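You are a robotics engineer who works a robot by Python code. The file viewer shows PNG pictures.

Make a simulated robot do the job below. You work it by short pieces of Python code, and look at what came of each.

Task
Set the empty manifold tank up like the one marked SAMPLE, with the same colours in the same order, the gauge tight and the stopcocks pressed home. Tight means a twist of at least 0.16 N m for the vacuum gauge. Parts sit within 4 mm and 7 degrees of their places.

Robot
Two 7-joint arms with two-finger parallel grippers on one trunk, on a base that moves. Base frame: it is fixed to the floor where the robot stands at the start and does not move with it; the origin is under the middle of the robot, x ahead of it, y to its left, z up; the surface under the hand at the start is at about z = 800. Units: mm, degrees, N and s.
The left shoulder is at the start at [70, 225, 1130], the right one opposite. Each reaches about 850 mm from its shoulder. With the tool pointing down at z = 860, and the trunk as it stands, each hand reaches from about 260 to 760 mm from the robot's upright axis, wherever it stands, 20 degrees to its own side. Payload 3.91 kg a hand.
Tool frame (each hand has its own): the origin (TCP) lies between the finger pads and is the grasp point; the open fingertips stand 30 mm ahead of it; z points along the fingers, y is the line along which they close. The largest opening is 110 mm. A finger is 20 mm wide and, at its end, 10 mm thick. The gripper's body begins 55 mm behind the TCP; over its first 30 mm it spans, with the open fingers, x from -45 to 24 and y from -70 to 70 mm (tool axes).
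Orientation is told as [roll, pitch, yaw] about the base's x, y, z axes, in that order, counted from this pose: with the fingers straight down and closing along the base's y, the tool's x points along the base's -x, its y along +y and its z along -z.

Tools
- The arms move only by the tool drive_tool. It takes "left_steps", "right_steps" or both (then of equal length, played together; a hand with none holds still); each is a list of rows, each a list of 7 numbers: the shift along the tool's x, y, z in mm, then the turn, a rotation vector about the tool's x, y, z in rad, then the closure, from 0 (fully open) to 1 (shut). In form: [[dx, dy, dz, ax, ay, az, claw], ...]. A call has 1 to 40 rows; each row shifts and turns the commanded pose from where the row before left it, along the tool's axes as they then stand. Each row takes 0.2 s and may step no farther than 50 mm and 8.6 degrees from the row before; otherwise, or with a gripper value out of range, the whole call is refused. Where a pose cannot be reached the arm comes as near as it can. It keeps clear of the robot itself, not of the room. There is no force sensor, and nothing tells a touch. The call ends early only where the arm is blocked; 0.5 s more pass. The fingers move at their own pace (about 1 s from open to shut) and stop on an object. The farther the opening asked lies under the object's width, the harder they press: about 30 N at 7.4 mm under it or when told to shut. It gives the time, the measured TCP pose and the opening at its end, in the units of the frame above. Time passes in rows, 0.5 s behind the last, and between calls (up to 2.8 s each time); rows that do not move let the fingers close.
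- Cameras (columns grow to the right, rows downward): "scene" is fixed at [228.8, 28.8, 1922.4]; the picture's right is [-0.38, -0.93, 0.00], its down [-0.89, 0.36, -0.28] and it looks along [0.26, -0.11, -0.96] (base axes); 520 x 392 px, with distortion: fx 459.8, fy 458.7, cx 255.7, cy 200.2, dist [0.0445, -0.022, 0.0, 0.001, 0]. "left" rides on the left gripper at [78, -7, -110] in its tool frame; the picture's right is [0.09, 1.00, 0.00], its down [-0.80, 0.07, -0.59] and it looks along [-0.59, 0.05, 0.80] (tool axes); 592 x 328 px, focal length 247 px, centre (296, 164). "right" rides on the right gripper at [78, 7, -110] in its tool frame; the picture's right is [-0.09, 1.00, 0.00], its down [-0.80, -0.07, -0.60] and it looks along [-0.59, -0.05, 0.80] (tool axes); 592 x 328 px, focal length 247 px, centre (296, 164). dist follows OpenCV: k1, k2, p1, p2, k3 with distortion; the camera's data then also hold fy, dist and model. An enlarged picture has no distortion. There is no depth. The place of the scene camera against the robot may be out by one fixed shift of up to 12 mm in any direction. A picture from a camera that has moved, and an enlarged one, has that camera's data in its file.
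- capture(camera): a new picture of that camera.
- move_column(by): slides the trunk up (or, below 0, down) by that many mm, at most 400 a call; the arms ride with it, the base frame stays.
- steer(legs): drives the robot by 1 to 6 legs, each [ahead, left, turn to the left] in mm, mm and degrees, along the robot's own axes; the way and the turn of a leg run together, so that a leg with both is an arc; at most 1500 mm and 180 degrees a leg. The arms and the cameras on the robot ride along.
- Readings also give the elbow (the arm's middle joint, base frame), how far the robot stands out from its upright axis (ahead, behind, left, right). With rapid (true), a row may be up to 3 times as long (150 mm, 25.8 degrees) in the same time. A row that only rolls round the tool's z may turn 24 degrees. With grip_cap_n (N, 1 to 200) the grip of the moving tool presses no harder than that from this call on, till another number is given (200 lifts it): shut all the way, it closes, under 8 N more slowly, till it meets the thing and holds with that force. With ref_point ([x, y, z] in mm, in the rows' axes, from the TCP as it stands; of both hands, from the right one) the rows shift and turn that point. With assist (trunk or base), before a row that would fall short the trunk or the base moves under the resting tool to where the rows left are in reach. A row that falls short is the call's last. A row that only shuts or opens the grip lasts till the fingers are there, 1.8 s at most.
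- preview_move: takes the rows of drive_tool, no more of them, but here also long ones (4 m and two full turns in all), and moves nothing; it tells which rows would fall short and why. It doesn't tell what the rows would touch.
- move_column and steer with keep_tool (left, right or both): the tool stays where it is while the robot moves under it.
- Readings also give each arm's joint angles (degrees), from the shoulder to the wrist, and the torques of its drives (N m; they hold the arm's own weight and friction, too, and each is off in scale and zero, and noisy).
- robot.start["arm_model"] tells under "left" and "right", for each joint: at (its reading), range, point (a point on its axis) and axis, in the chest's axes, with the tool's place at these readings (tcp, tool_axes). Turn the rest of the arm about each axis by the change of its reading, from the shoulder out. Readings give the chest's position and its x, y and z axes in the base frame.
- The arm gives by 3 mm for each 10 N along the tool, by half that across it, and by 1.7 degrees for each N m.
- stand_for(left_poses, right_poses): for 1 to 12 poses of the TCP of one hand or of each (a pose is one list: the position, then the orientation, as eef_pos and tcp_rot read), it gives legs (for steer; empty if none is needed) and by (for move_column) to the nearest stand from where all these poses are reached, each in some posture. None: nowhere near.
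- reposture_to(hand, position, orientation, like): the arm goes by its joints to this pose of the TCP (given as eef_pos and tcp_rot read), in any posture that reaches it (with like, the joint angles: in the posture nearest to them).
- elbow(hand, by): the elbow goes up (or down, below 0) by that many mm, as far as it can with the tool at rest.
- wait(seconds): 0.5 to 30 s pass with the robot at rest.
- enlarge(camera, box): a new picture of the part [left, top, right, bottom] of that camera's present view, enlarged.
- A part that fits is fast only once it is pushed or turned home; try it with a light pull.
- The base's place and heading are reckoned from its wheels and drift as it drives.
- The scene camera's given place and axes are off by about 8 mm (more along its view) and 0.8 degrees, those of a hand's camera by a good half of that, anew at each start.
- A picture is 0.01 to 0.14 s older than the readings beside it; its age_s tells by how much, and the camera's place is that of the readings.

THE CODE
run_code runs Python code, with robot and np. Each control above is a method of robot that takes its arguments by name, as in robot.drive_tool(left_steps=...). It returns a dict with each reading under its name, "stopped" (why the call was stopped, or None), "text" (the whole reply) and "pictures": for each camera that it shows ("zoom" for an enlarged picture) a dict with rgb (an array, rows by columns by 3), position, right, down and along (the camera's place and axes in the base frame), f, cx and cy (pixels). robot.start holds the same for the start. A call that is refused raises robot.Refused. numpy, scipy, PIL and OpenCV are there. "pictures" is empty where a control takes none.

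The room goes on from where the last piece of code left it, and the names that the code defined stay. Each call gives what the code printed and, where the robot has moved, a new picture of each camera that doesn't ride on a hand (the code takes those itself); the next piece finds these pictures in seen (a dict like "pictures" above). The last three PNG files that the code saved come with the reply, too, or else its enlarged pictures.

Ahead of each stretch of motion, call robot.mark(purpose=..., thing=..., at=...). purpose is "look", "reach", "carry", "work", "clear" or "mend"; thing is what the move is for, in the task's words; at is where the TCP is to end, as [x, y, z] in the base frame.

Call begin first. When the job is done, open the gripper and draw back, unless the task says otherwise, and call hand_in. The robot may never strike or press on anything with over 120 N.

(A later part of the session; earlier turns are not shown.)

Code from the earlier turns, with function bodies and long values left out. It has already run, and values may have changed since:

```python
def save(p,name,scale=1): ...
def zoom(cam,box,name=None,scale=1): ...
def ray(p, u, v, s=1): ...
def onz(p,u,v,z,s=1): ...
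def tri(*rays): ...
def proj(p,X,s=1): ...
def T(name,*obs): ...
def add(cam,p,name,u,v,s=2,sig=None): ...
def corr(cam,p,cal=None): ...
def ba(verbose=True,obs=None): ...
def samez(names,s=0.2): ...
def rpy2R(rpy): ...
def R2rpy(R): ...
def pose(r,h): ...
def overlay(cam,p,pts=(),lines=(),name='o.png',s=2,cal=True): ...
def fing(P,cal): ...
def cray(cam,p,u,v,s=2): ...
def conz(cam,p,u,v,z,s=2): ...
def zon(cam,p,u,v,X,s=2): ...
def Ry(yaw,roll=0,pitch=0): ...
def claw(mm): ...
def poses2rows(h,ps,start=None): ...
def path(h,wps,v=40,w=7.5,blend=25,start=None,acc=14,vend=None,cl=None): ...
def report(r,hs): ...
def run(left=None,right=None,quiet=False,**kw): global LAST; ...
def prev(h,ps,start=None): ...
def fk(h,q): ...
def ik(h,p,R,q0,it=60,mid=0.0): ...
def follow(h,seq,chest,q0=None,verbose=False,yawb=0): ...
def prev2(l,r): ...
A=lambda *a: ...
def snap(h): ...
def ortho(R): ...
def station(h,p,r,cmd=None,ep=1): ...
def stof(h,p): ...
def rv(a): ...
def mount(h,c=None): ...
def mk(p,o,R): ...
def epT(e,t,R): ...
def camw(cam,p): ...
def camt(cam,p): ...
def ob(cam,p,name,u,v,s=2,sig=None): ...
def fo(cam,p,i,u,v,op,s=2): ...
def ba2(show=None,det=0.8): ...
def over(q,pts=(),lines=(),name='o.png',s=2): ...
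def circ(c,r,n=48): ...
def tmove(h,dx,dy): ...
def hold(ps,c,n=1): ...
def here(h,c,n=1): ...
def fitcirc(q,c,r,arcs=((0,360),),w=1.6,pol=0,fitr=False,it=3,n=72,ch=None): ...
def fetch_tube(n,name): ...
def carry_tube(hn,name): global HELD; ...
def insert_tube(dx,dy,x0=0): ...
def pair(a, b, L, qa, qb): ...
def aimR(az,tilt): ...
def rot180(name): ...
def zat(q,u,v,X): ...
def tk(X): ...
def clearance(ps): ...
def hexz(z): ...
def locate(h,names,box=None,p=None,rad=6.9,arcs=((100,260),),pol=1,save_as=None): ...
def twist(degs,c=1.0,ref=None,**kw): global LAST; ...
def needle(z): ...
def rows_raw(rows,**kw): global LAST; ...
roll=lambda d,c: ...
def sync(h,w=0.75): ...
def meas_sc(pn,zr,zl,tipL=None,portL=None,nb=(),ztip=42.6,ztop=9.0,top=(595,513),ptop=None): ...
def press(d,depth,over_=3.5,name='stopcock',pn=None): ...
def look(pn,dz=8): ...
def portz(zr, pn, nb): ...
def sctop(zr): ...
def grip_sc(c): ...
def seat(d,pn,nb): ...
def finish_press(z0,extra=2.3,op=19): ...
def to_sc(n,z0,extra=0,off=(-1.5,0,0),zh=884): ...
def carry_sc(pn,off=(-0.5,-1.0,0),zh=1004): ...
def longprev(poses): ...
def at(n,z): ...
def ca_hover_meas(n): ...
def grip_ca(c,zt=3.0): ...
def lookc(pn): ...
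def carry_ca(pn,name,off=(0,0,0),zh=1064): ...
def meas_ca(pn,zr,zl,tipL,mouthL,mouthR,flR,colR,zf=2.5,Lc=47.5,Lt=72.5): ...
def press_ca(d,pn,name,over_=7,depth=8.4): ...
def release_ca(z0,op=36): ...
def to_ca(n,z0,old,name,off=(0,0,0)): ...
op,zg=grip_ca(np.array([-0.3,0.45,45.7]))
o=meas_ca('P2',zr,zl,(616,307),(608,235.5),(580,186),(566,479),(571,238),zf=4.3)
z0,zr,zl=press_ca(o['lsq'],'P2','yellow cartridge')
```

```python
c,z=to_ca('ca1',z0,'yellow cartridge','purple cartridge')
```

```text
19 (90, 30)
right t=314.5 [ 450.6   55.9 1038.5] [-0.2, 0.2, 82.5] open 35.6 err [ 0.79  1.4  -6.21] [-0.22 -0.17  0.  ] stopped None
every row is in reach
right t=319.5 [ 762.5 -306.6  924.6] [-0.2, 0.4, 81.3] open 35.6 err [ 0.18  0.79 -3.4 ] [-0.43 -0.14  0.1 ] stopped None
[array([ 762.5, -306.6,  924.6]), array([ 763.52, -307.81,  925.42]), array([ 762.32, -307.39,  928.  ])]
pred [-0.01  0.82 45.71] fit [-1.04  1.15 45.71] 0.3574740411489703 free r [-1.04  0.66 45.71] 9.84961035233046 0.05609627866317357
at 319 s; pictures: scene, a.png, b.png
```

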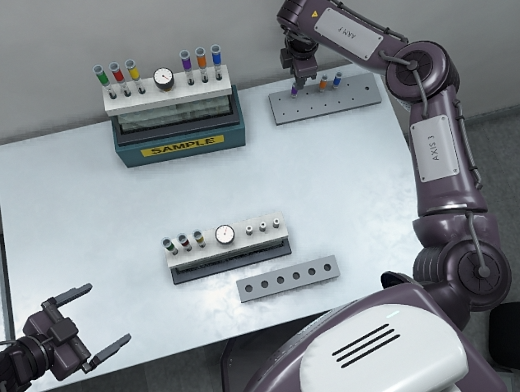

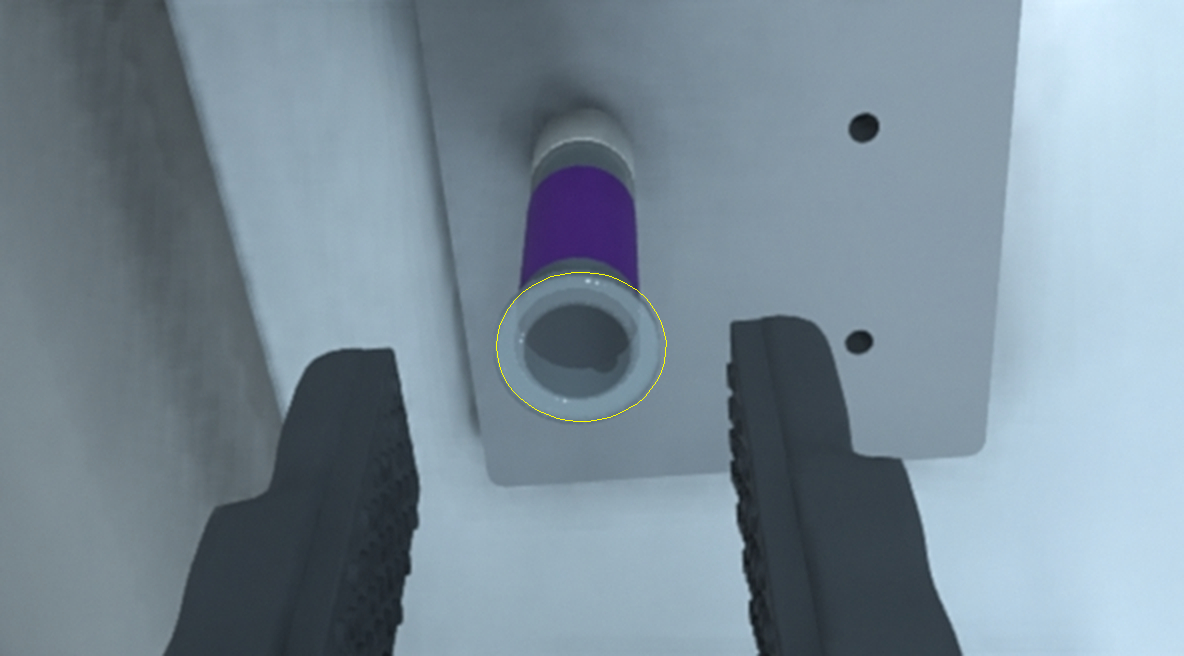

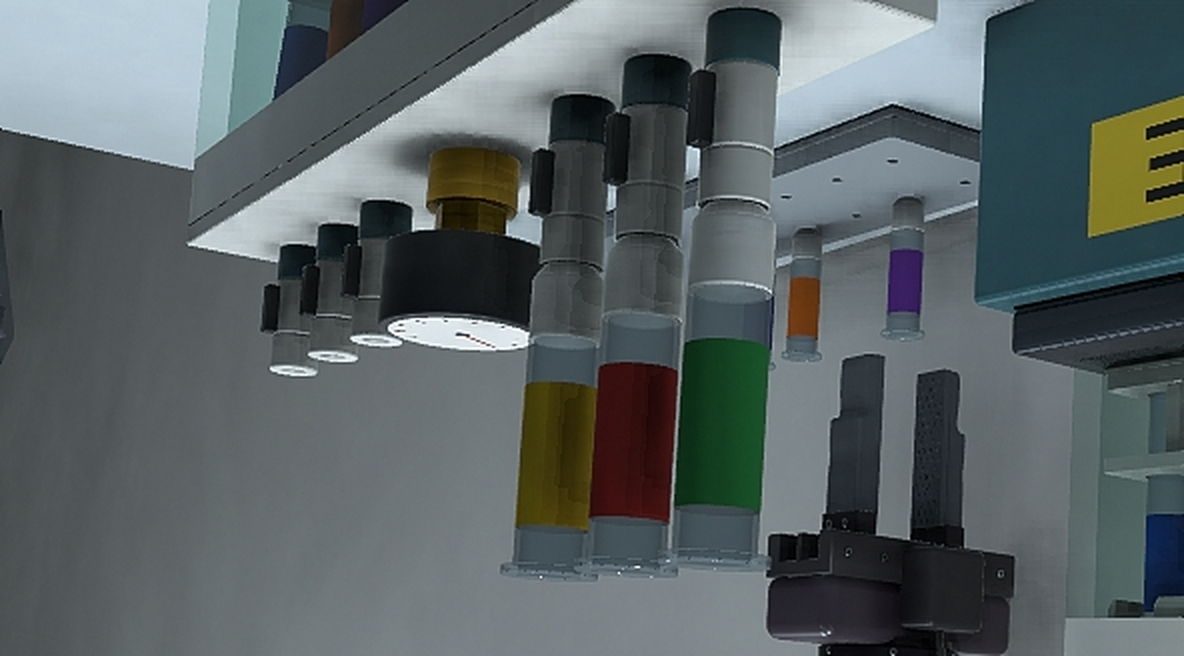

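```python
op,zg=grip_ca(np.array([-1.0,0.65,45.7]));print(op)
if 17<op<21: zr,zl=carry_ca('P3','purple cartridge',off=(-1.0,-0.3,0),zh=1064)
```

```text
right t=321.5 [ 760.4 -305.8  883. ] [-0.1, 0.3, 81.1] open 18.7 err [-1.56  0.82 -2.29] [-0.31 -0.05 -0.1 ] stopped None
[array([ 760.4, -305.8,  883. ]), array([ 762.39, -306.24,  882.96]), array([ 761.96, -306.62,  885.29])] [20.96, 1.35, 4.4, -3.42, 0.0, 0.04, -0.05]
18.7
18 every row is in reach (96, 30)
right t=326.2 [ 437.8  -44.7 1058.8] [0.0, 0.2, 82.5] open 18.7 err [ 0.27  3.08 -5.2 ] [-0.2   0.03  0.  ] stopped None
[13.59, 1.41, 6.71, -2.84, -0.07, 0.11, -0.1]
[array([ 437.8,  -44.7, 1058.8]), array([ 438.84,  -45.73, 1060.69]), array([ 437.53,  -47.78, 1064.  ])]
at 326 s; pictures: scene, b.png, a.png
```

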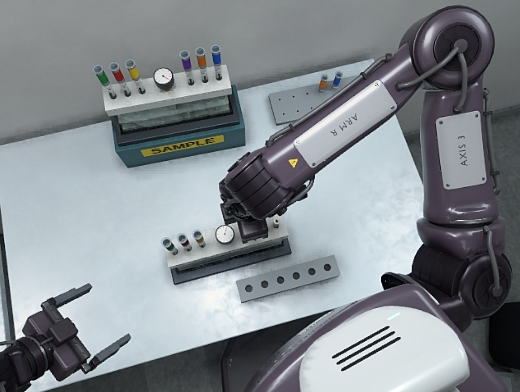

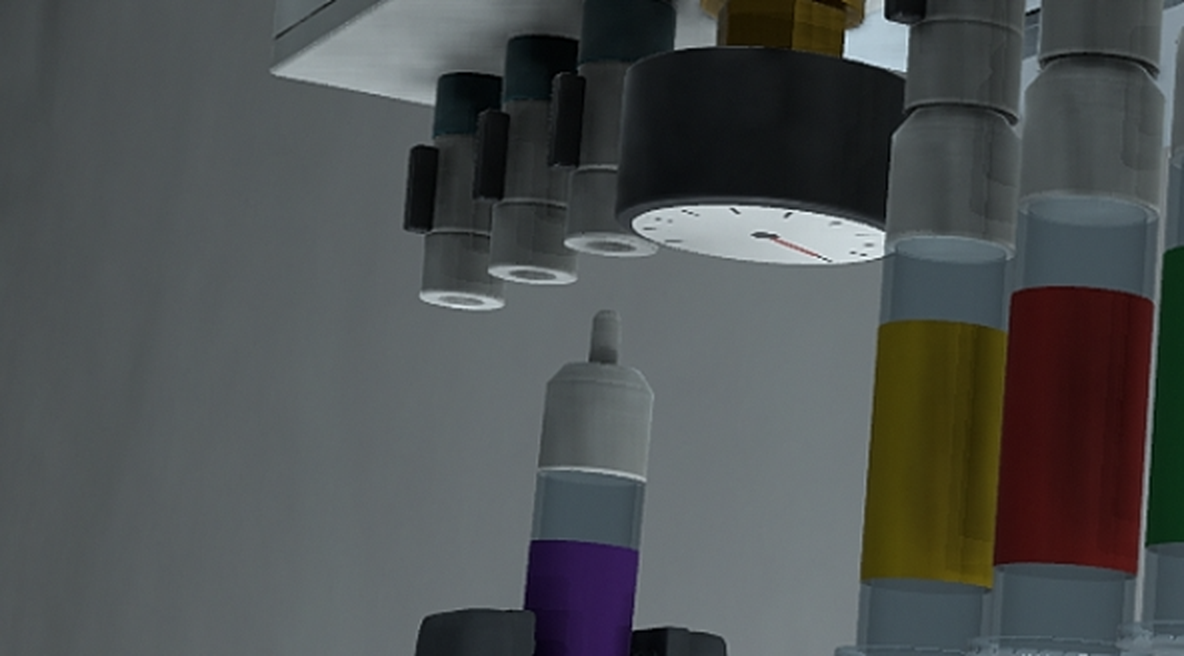

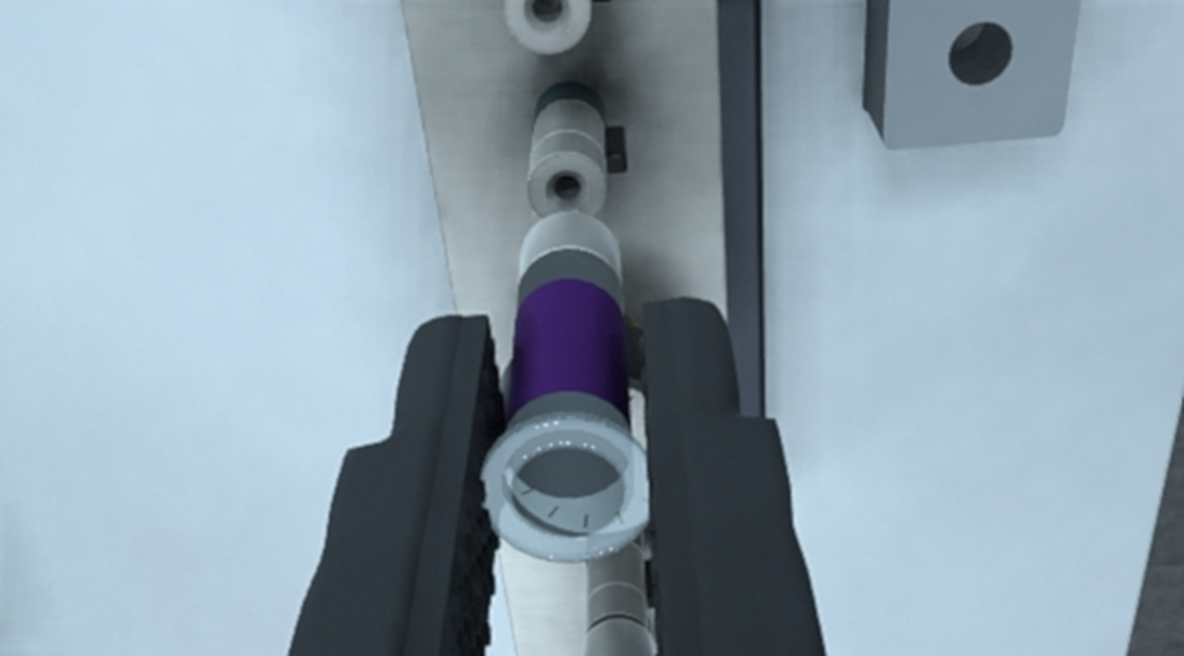

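```python
o=meas_ca('P3',zr,zl,(607,312),(610.5,245),(566,187),(567,486),(569,247),zf=4.2)
```

```text
flange [-0.44  0.06  4.2 ] 0.2705744787928426
collar [-0.15 -0.79 51.7 ] 0.06272572033953239 click [ 0.24 -0.1  51.7 ]
tilt [ 0.35 -1.02] tip [ 0.01 -1.24 76.7 ]
mouth px [567.28 188.78] 0.1357895416709689
zp 86.92890306627864 readings 87.75366747574996 
right [-0.18  1.64 10.22] left+y [-0.17  1.72 10.24] lsq [-0.16  1.67 10.23]
at 326 s; pictures: a.png
```

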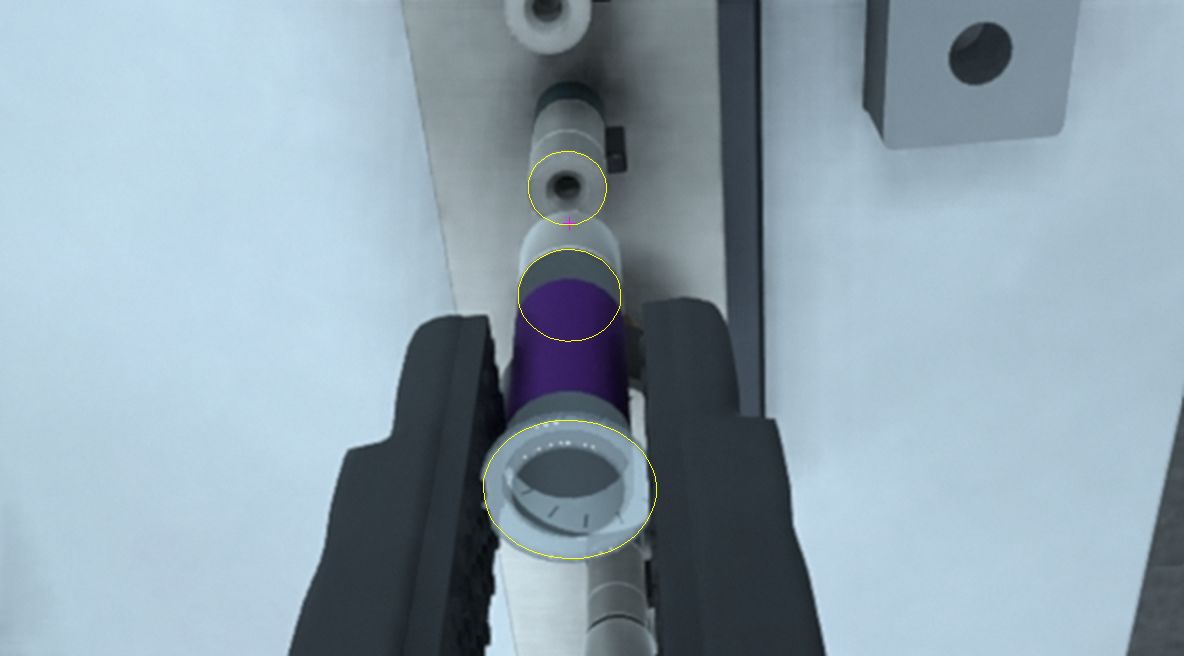

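```python
z0,zr,zl=press_ca(o['lsq']+[-0.1,0,0],'P3','purple cartridge');print(z0)
```

```text
right t=328.0 [ 437.5  -48.2 1040. ] [-0.3, 0.3, 82.5] open 18.7 err [-0.3   1.24  1.63] [-0.34 -0.26  0.  ] stopped None
[7.5, -0.58, 2.1, -0.93, 0.04, -0.19, -0.05]
[array([ 437.5,  -48.2, 1040. ]), array([ 438.76,  -46.91, 1042.27]), array([ 437.8 ,  -49.44, 1038.37])]
1045.3710969337212
at 328 s; pictures: scene, b.png, a.png
```

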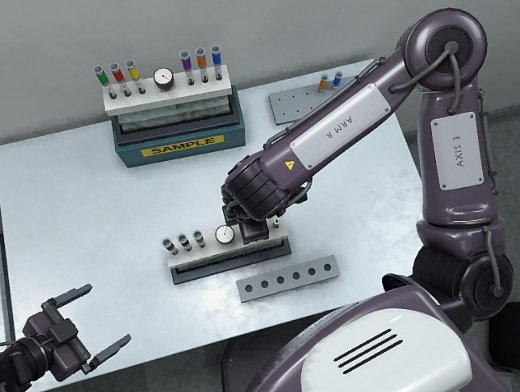

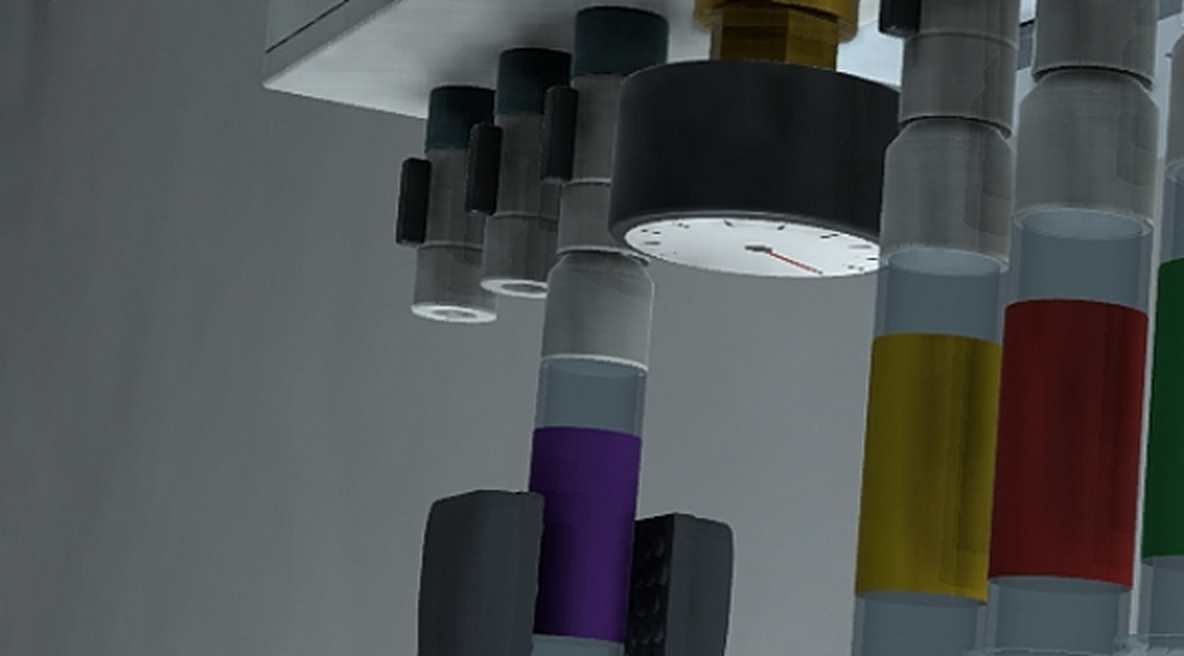

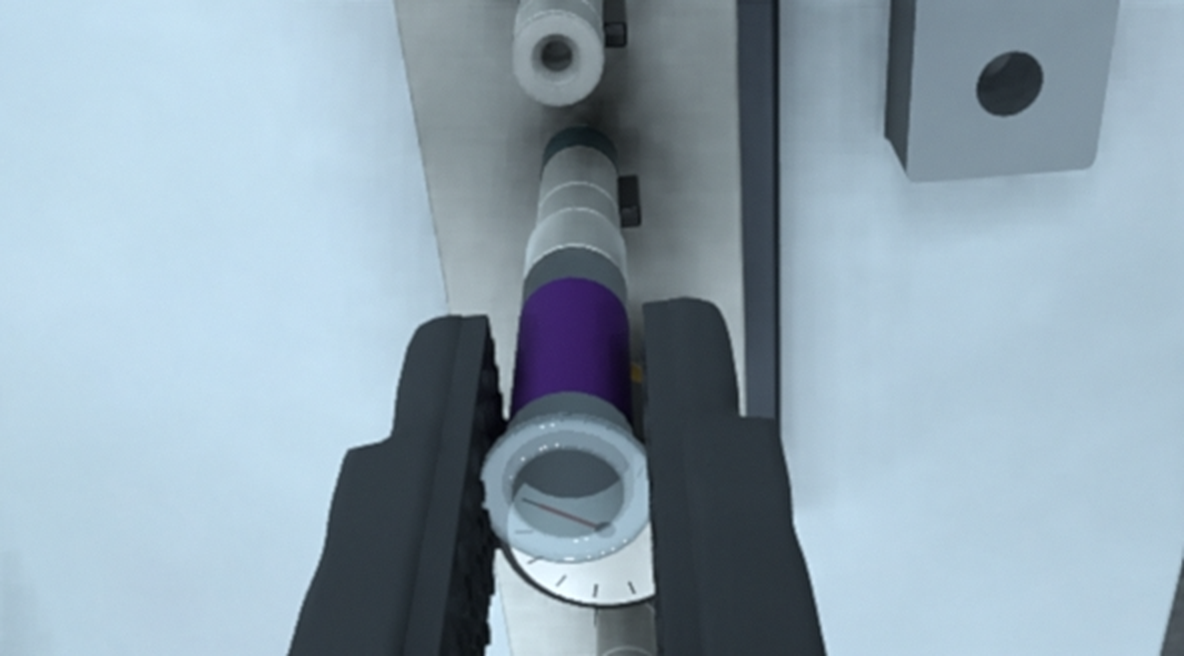

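```python
c,z=to_ca('ca3',z0,'purple cartridge','orange cartridge')
```

```text
17 (126, 32)
right t=329.1 [ 436.6  -49.5 1038. ] [-0.2, 0.3, 82.5] open 35.7 err [-1.2  -0.06 -5.07] [-0.32 -0.16  0.  ] stopped None
every row is in reach
right t=333.6 [ 750.7 -381.8  923.5] [-0.1, 0.4, 81.2] open 35.7 err [ 0.11  0.35 -4.5 ] [-0.41 -0.04  0.  ] stopped None
[array([ 750.7, -381.8,  923.5]), array([ 750.98, -382.51,  925.28]), array([ 750.59, -382.15,  928.  ])]
pred [-0.28  0.3  45.09] fit [-0.07 -0.36 45.09] 0.3216416951907721 free r [ 0.21 -0.8  45.09] 9.807077392495218 0.05573925776069544
at 334 s; pictures: scene, a.png, b.png
```

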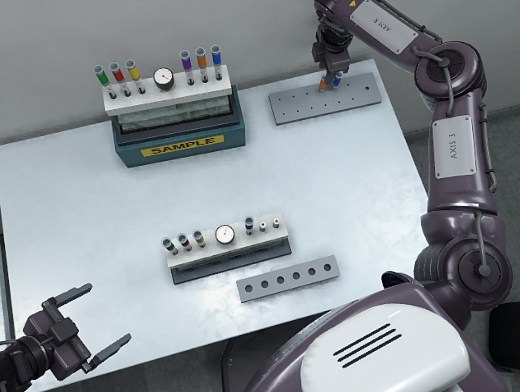

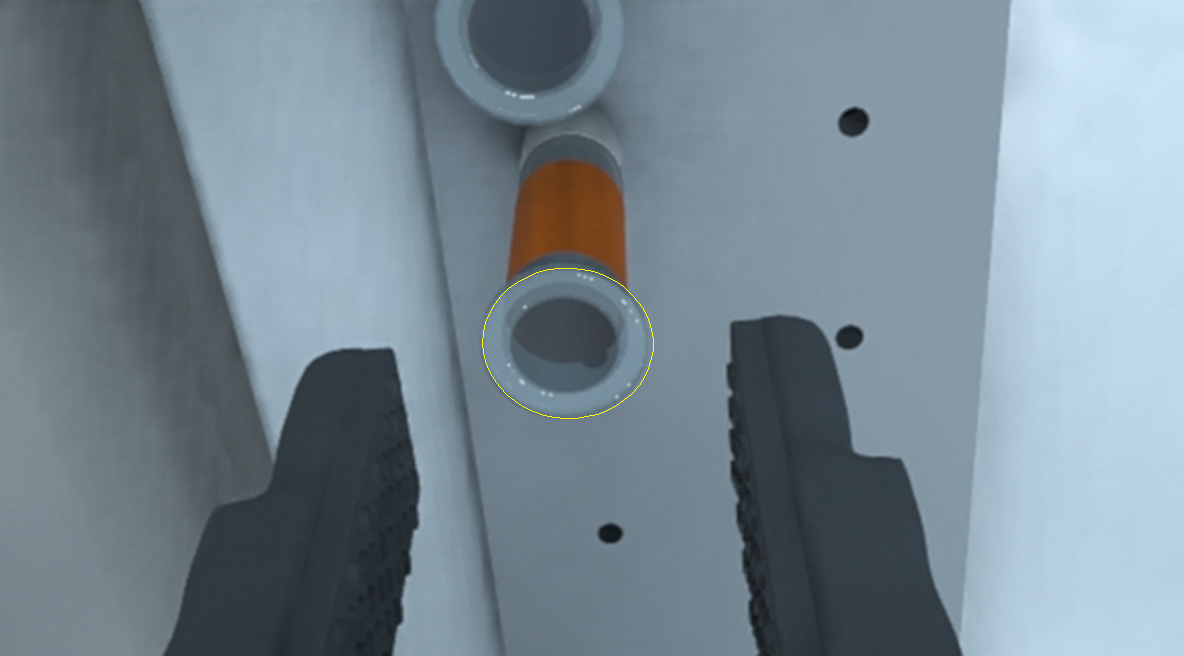

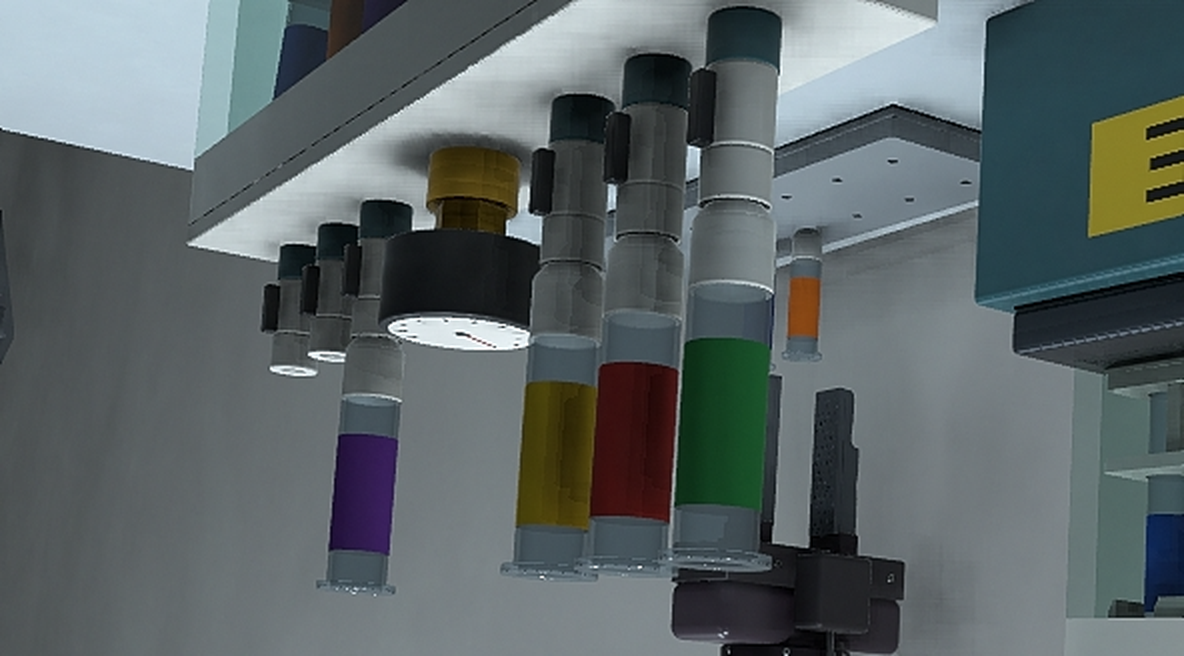

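```python
op,zg=grip_ca(np.array([0.1,-0.75,45.3]));print(op)
if 17<op<21: zr,zl=carry_ca('P4','orange cartridge',off=(-0.8,-1.5,0),zh=1064)
```

```text
right t=335.8 [ 751.  -383.2  882.5] [0.0, 0.3, 81.1] open 19.0 err [-0.32 -0.53 -3.2 ] [-0.3   0.05 -0.1 ] stopped None
[array([ 751. , -383.2,  882.5]), array([ 750.83, -383.72,  883.62]), array([ 751.32, -382.67,  885.7 ])] [19.11, 0.22, 4.35, -4.06, 0.0, 0.07, -0.05]
19.0
19 every row is in reach (130, 31)
right t=340.7 [ 433.9  -77.4 1057.9] [0.0, 0.1, 82.3] open 19.0 err [ 0.07  1.33 -6.1 ] [-0.1   0.01 -0.2 ] stopped None
[11.99, 0.77, 6.07, -3.16, 0.01, 0.02, -0.11]
[array([ 433.9,  -77.4, 1057.9]), array([ 434.8 ,  -77.19, 1059.12]), array([ 433.83,  -78.73, 1064.  ])]
at 341 s; pictures: scene, b.png, a.png
```

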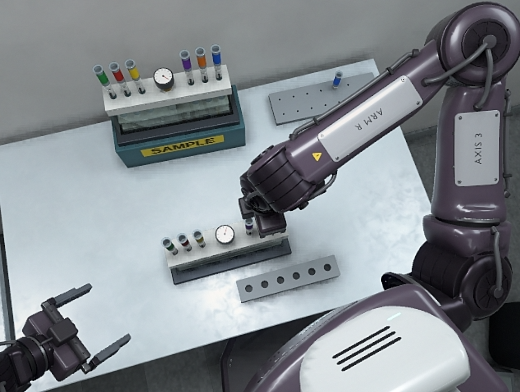

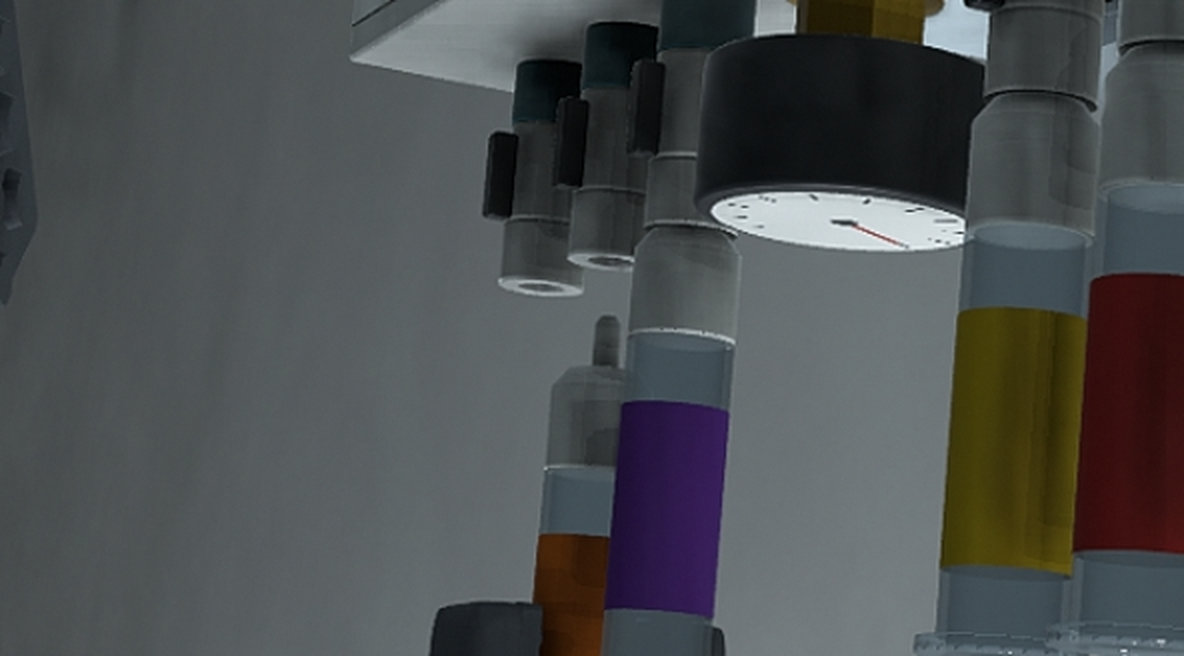

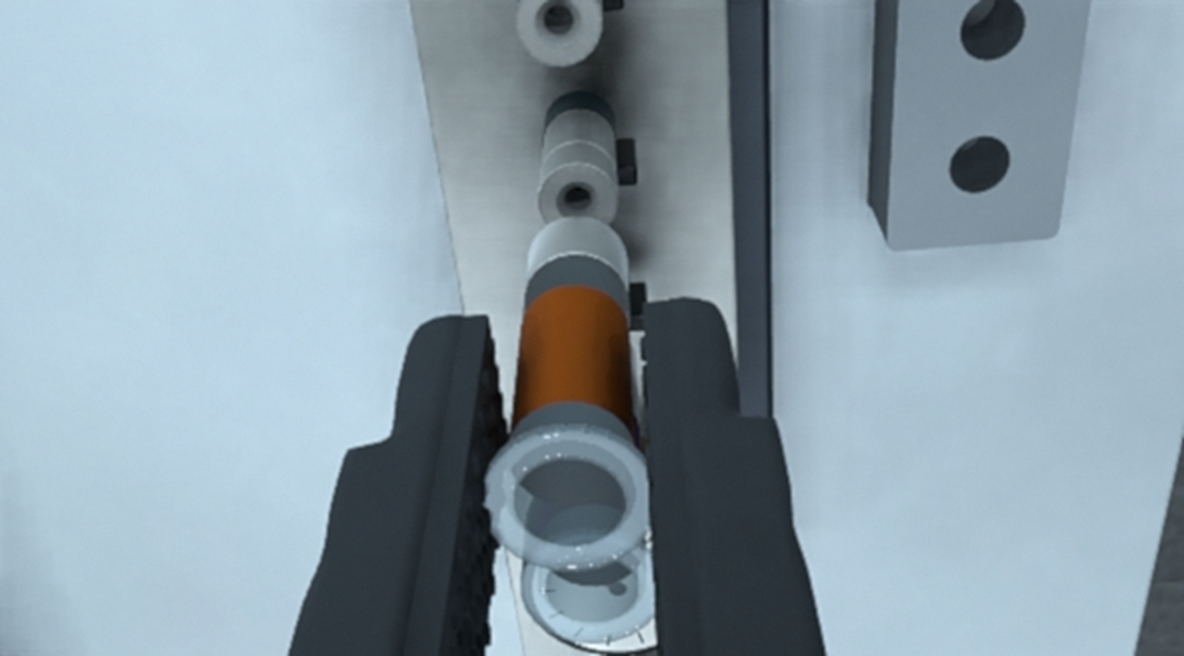

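```python
o=meas_ca('P4',zr,zl,(607.5,317),(612,261),(577,197),(570,497),(577,253),zf=4.4)
```

```text
flange [-2.21 -0.58  4.4 ] 0.196037953793331
collar [-1.23 -0.   51.9 ] 0.051344953647413316 click [-0.89  0.94 51.9 ]
tilt [1.18 0.7 ] tip [-0.71  0.3  76.9 ]
mouth px [579.01 198.69] 0.1613445276418619
zp 85.776071083752 readings 86.50828961911927 
right [0.04 0.85 8.88] left+y [-0.03  0.31  8.8 ] lsq [-0.05  0.68  8.88]
at 341 s; pictures: a.png
```

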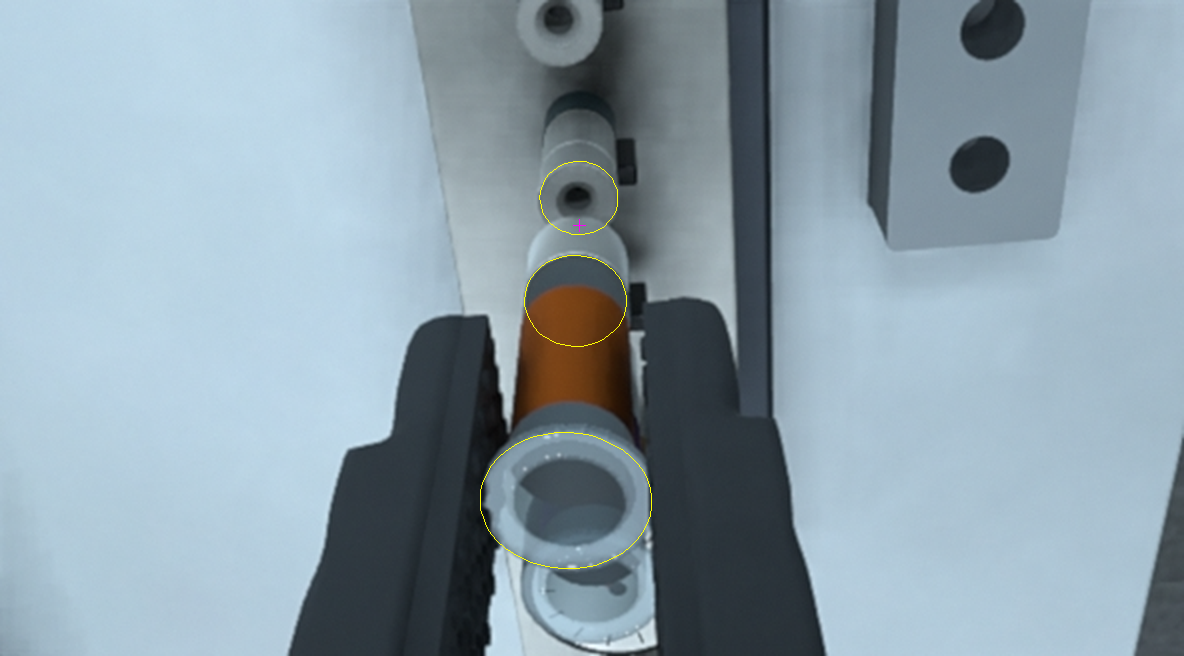

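```python
z0,zr,zl=press_ca(o['lsq']+[-0.1,0,0],'P4','orange cartridge');print(z0)
```

```text
right t=342.6 [ 435.2  -79.  1040.9] [-0.4, 0.0, 82.3] open 19.0 err [1.22 0.41 1.18] [-0.05 -0.4  -0.2 ] stopped None
[7.58, -0.38, 2.51, -1.35, 0.21, -0.03, -0.1]
[array([ 435.2,  -79. , 1040.9]), array([ 435.29,  -77.44, 1041.55]), array([ 433.98,  -79.41, 1039.72])]
1046.7239289162478
at 343 s; pictures: scene, b.png, a.png
```

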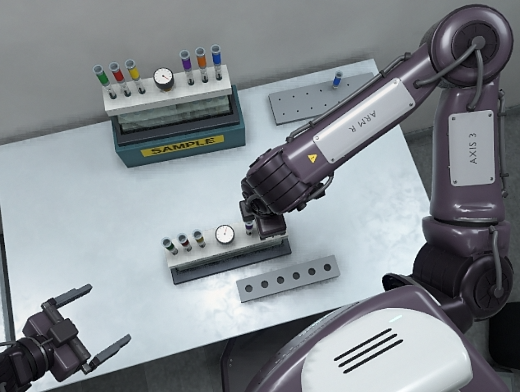

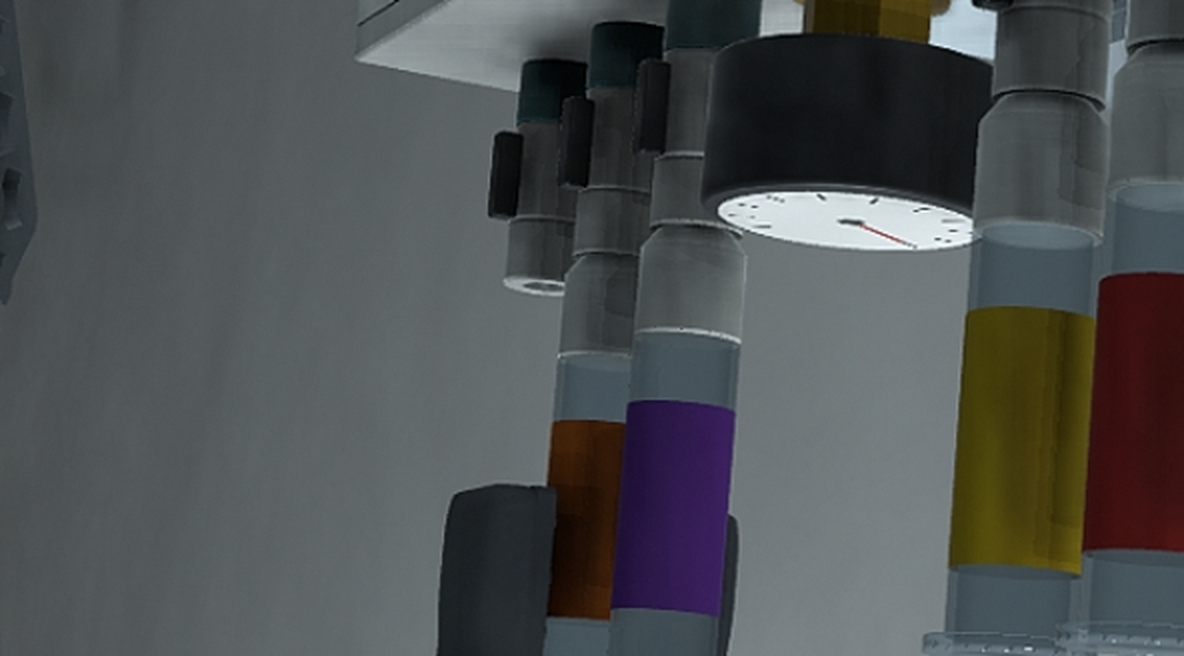

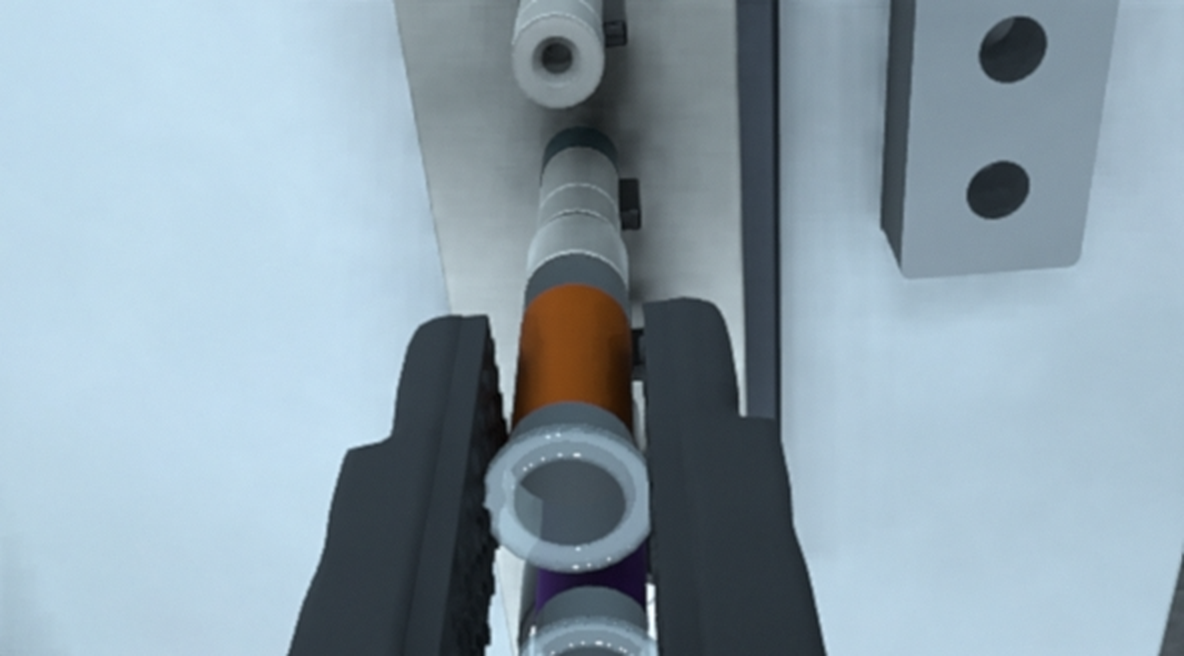

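```python
c,z=to_ca('ca4',z0,'orange cartridge','blue cartridge')
```

```text
17 (130, 33)
right t=343.6 [ 433.   -78.7 1038.9] [-0.2, -0.1, 82.5] open 35.7 err [-0.98  0.71 -5.52] [ 0.07 -0.21 -0.  ] stopped None
every row is in reach
right t=348.0 [ 742.7 -420.   925.8] [-0.1, 0.0, 81.3] open 35.7 err [-2.03 -0.27 -2.2 ] [-0.02 -0.1   0.1 ] stopped None
[array([ 742.7, -420. ,  925.8]), array([ 744.39, -419.23,  926.18]), array([ 744.73, -419.73,  928.  ])]
pred [-0.09 -1.08 46.69] fit [-1.06 -1.34 46.69] 0.3692638496681795 free r [-1.03 -1.85 46.69] 9.842197731349547 0.06146049868642489
at 348 s; pictures: scene, a.png, b.png
```

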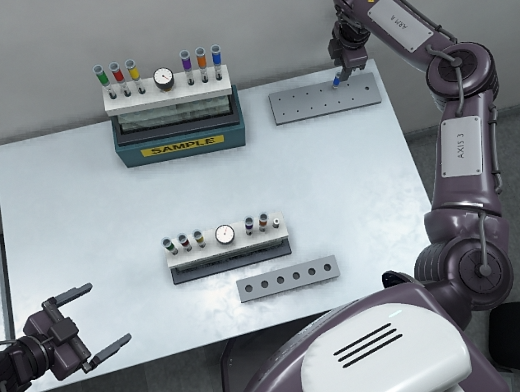

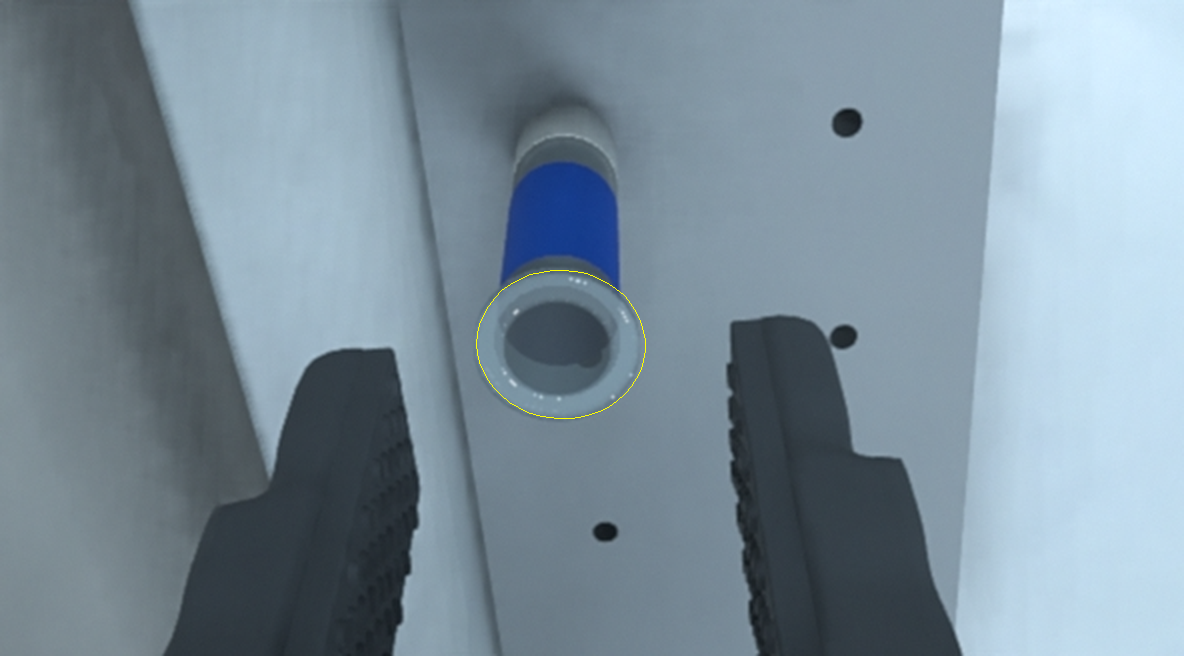

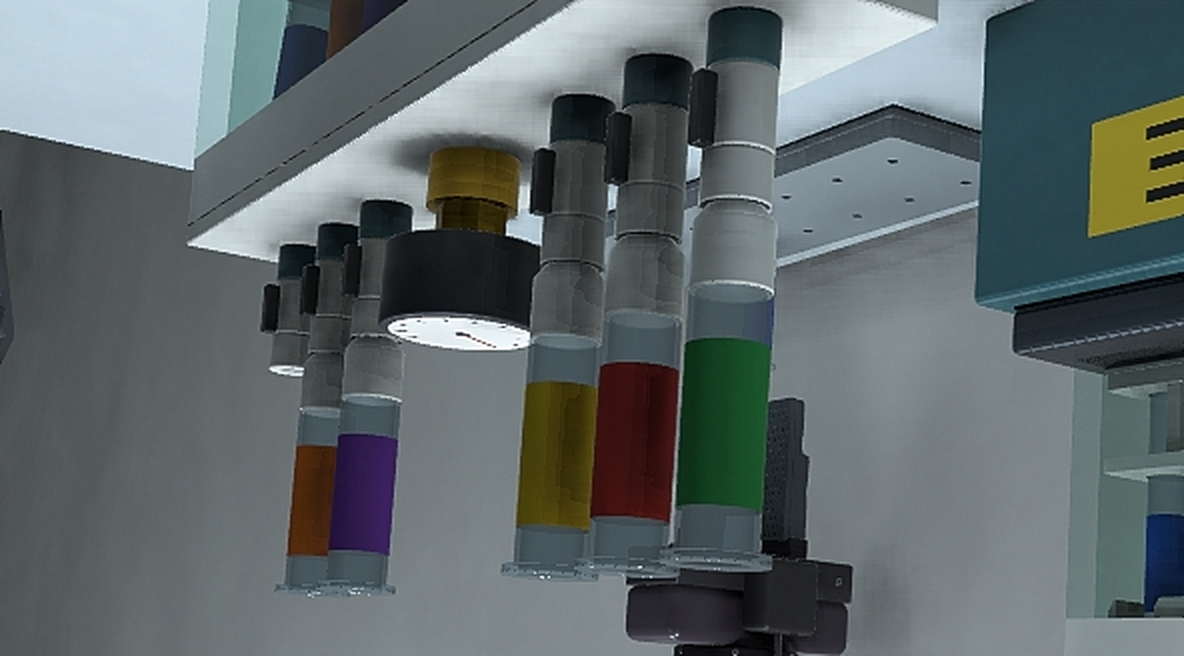

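```python
op,zg=grip_ca(np.array([-0.9,-1.7,46.5]));print(op)
if 17<op<21: zr,zl=carry_ca('P5','blue cartridge',off=(-0.8,-1.8,0),zh=1064)
```

```text
right t=350.1 [ 747.3 -418.7  881.5] [0.0, 0.0, 81.3] open 18.7 err [ 0.64  0.44 -3.  ] [0.  0.  0.1] stopped None
[array([ 747.3, -418.7,  881.5]), array([ 746.1 , -419.12,  881.99]), array([ 746.66, -419.14,  884.5 ])] [18.83, 1.58, 4.11, -3.88, 0.03, -0.01, -0.07]
18.7
19 every row is in reach (133, 32)
right t=354.9 [ 430.2 -108.4 1060.6] [0.0, 0.1, 82.5] open 18.7 err [ 0.12  0.44 -3.4 ] [-0.1   0.01 -0.  ] stopped None
[11.01, -0.28, 5.87, -3.15, -0.02, 0.0, -0.09]
[array([ 430.2, -108.4, 1060.6]), array([ 430.96, -108.55, 1060.24]), array([ 430.08, -108.84, 1064.  ])]
at 355 s; pictures: scene, b.png, a.png
```

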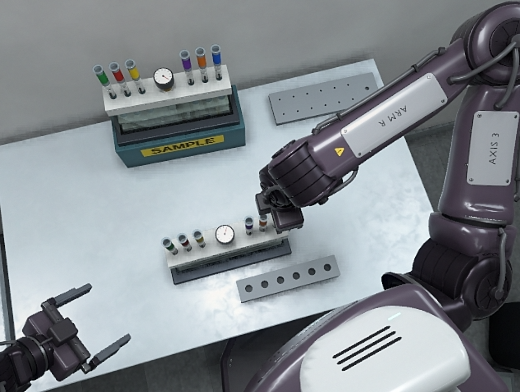

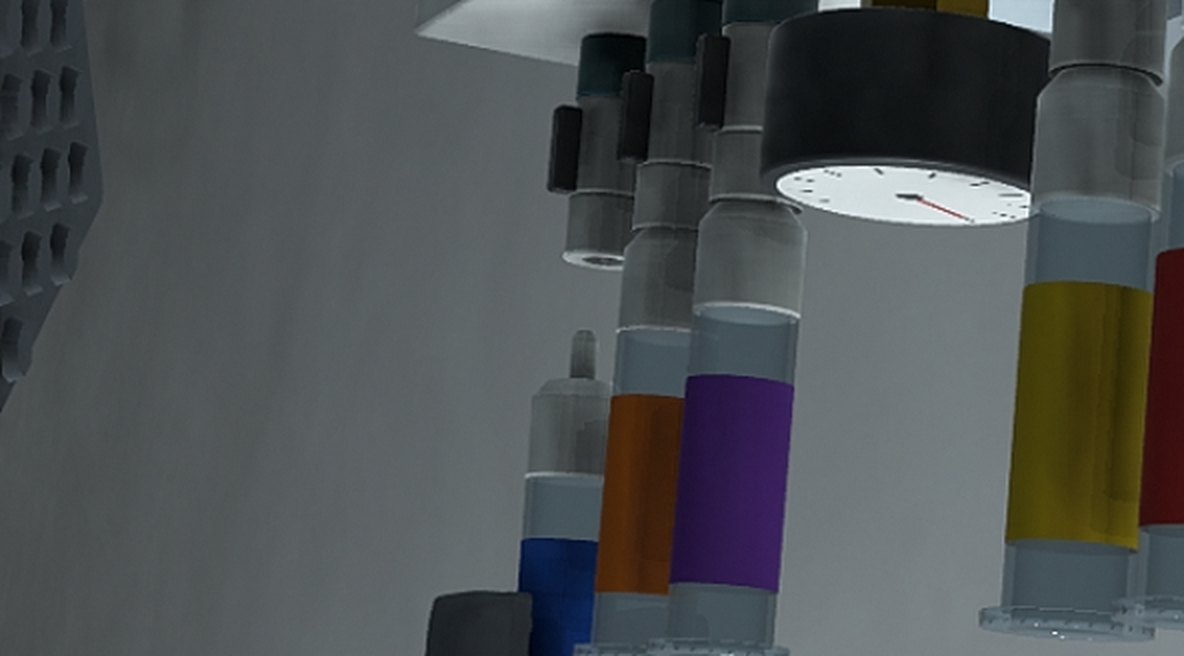

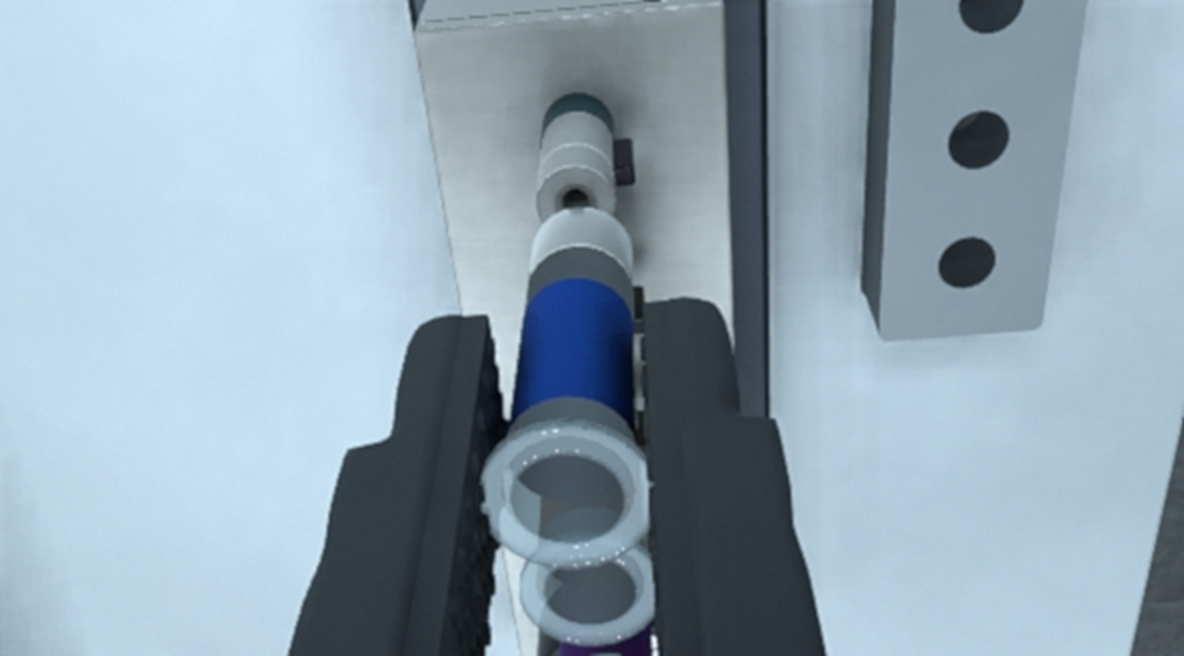

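```python
o=meas_ca('P5',zr,zl,(584,331.5),(604,260),(575,200),(567,494),(581,245),zf=3.0)
```

```text
flange [-0.54 -0.19  3.  ] 0.258868780957461
collar [ 0.69  0.71 50.5 ] 0.07215399225440144 click [ 0.99  1.71 50.5 ]
tilt [1.49 1.08] tip [ 1.34  1.18 75.5 ]
mouth px [575.23 204.27] 0.09090985735403878
zp 87.1296396360477 readings 88.41455471741703 
right [-2.1  -2.49 11.64] left+y [-1.94 -1.27 11.81] lsq [-1.9  -2.13 11.63]
at 355 s; pictures: a.png
```

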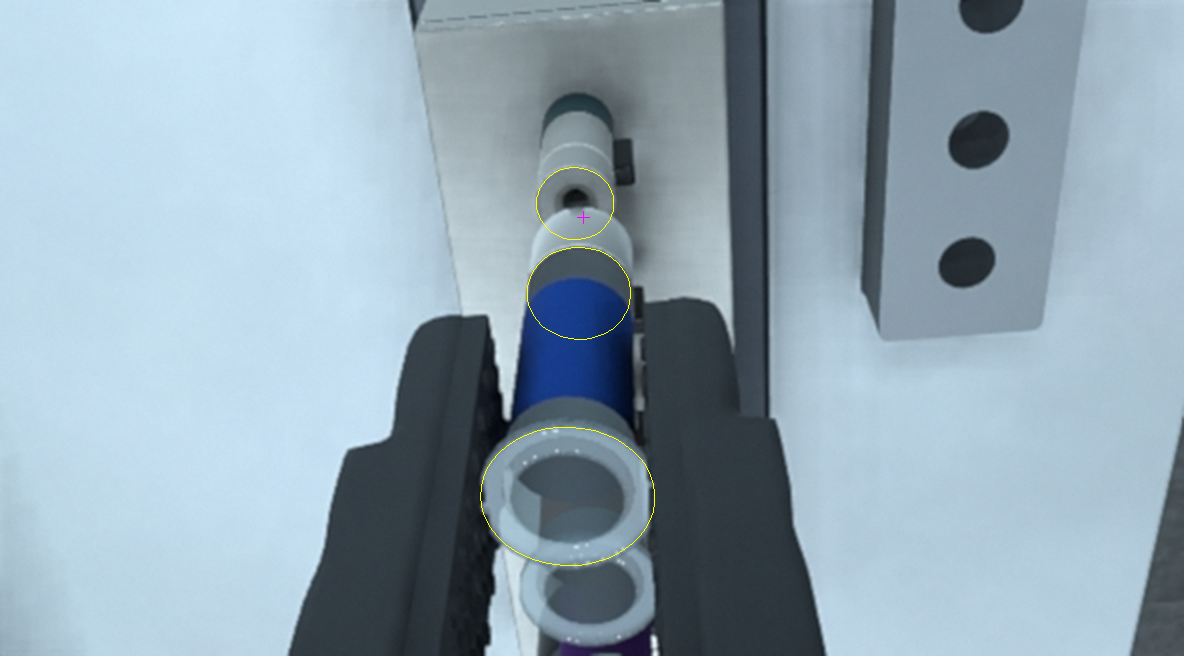

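```python
z0,zr,zl=press_ca(np.array([-1.95,-2.0,11.65]),'P5','blue cartridge');print(z0)
```

```text
right t=356.9 [ 433.2 -103.1 1039.7] [-0.1, 0.0, 82.4] open 18.7 err [1.17 3.74 2.75] [-0.01 -0.1  -0.1 ] stopped None
[5.33, -2.25, 1.42, -1.02, 0.23, -0.13, -0.09]
[array([ 433.2, -103.1, 1039.7]), array([ 433.83, -104.82, 1040.78]), array([ 432.03, -106.84, 1036.95])]
1043.9499999999998
at 357 s; pictures: scene, b.png, a.png
```

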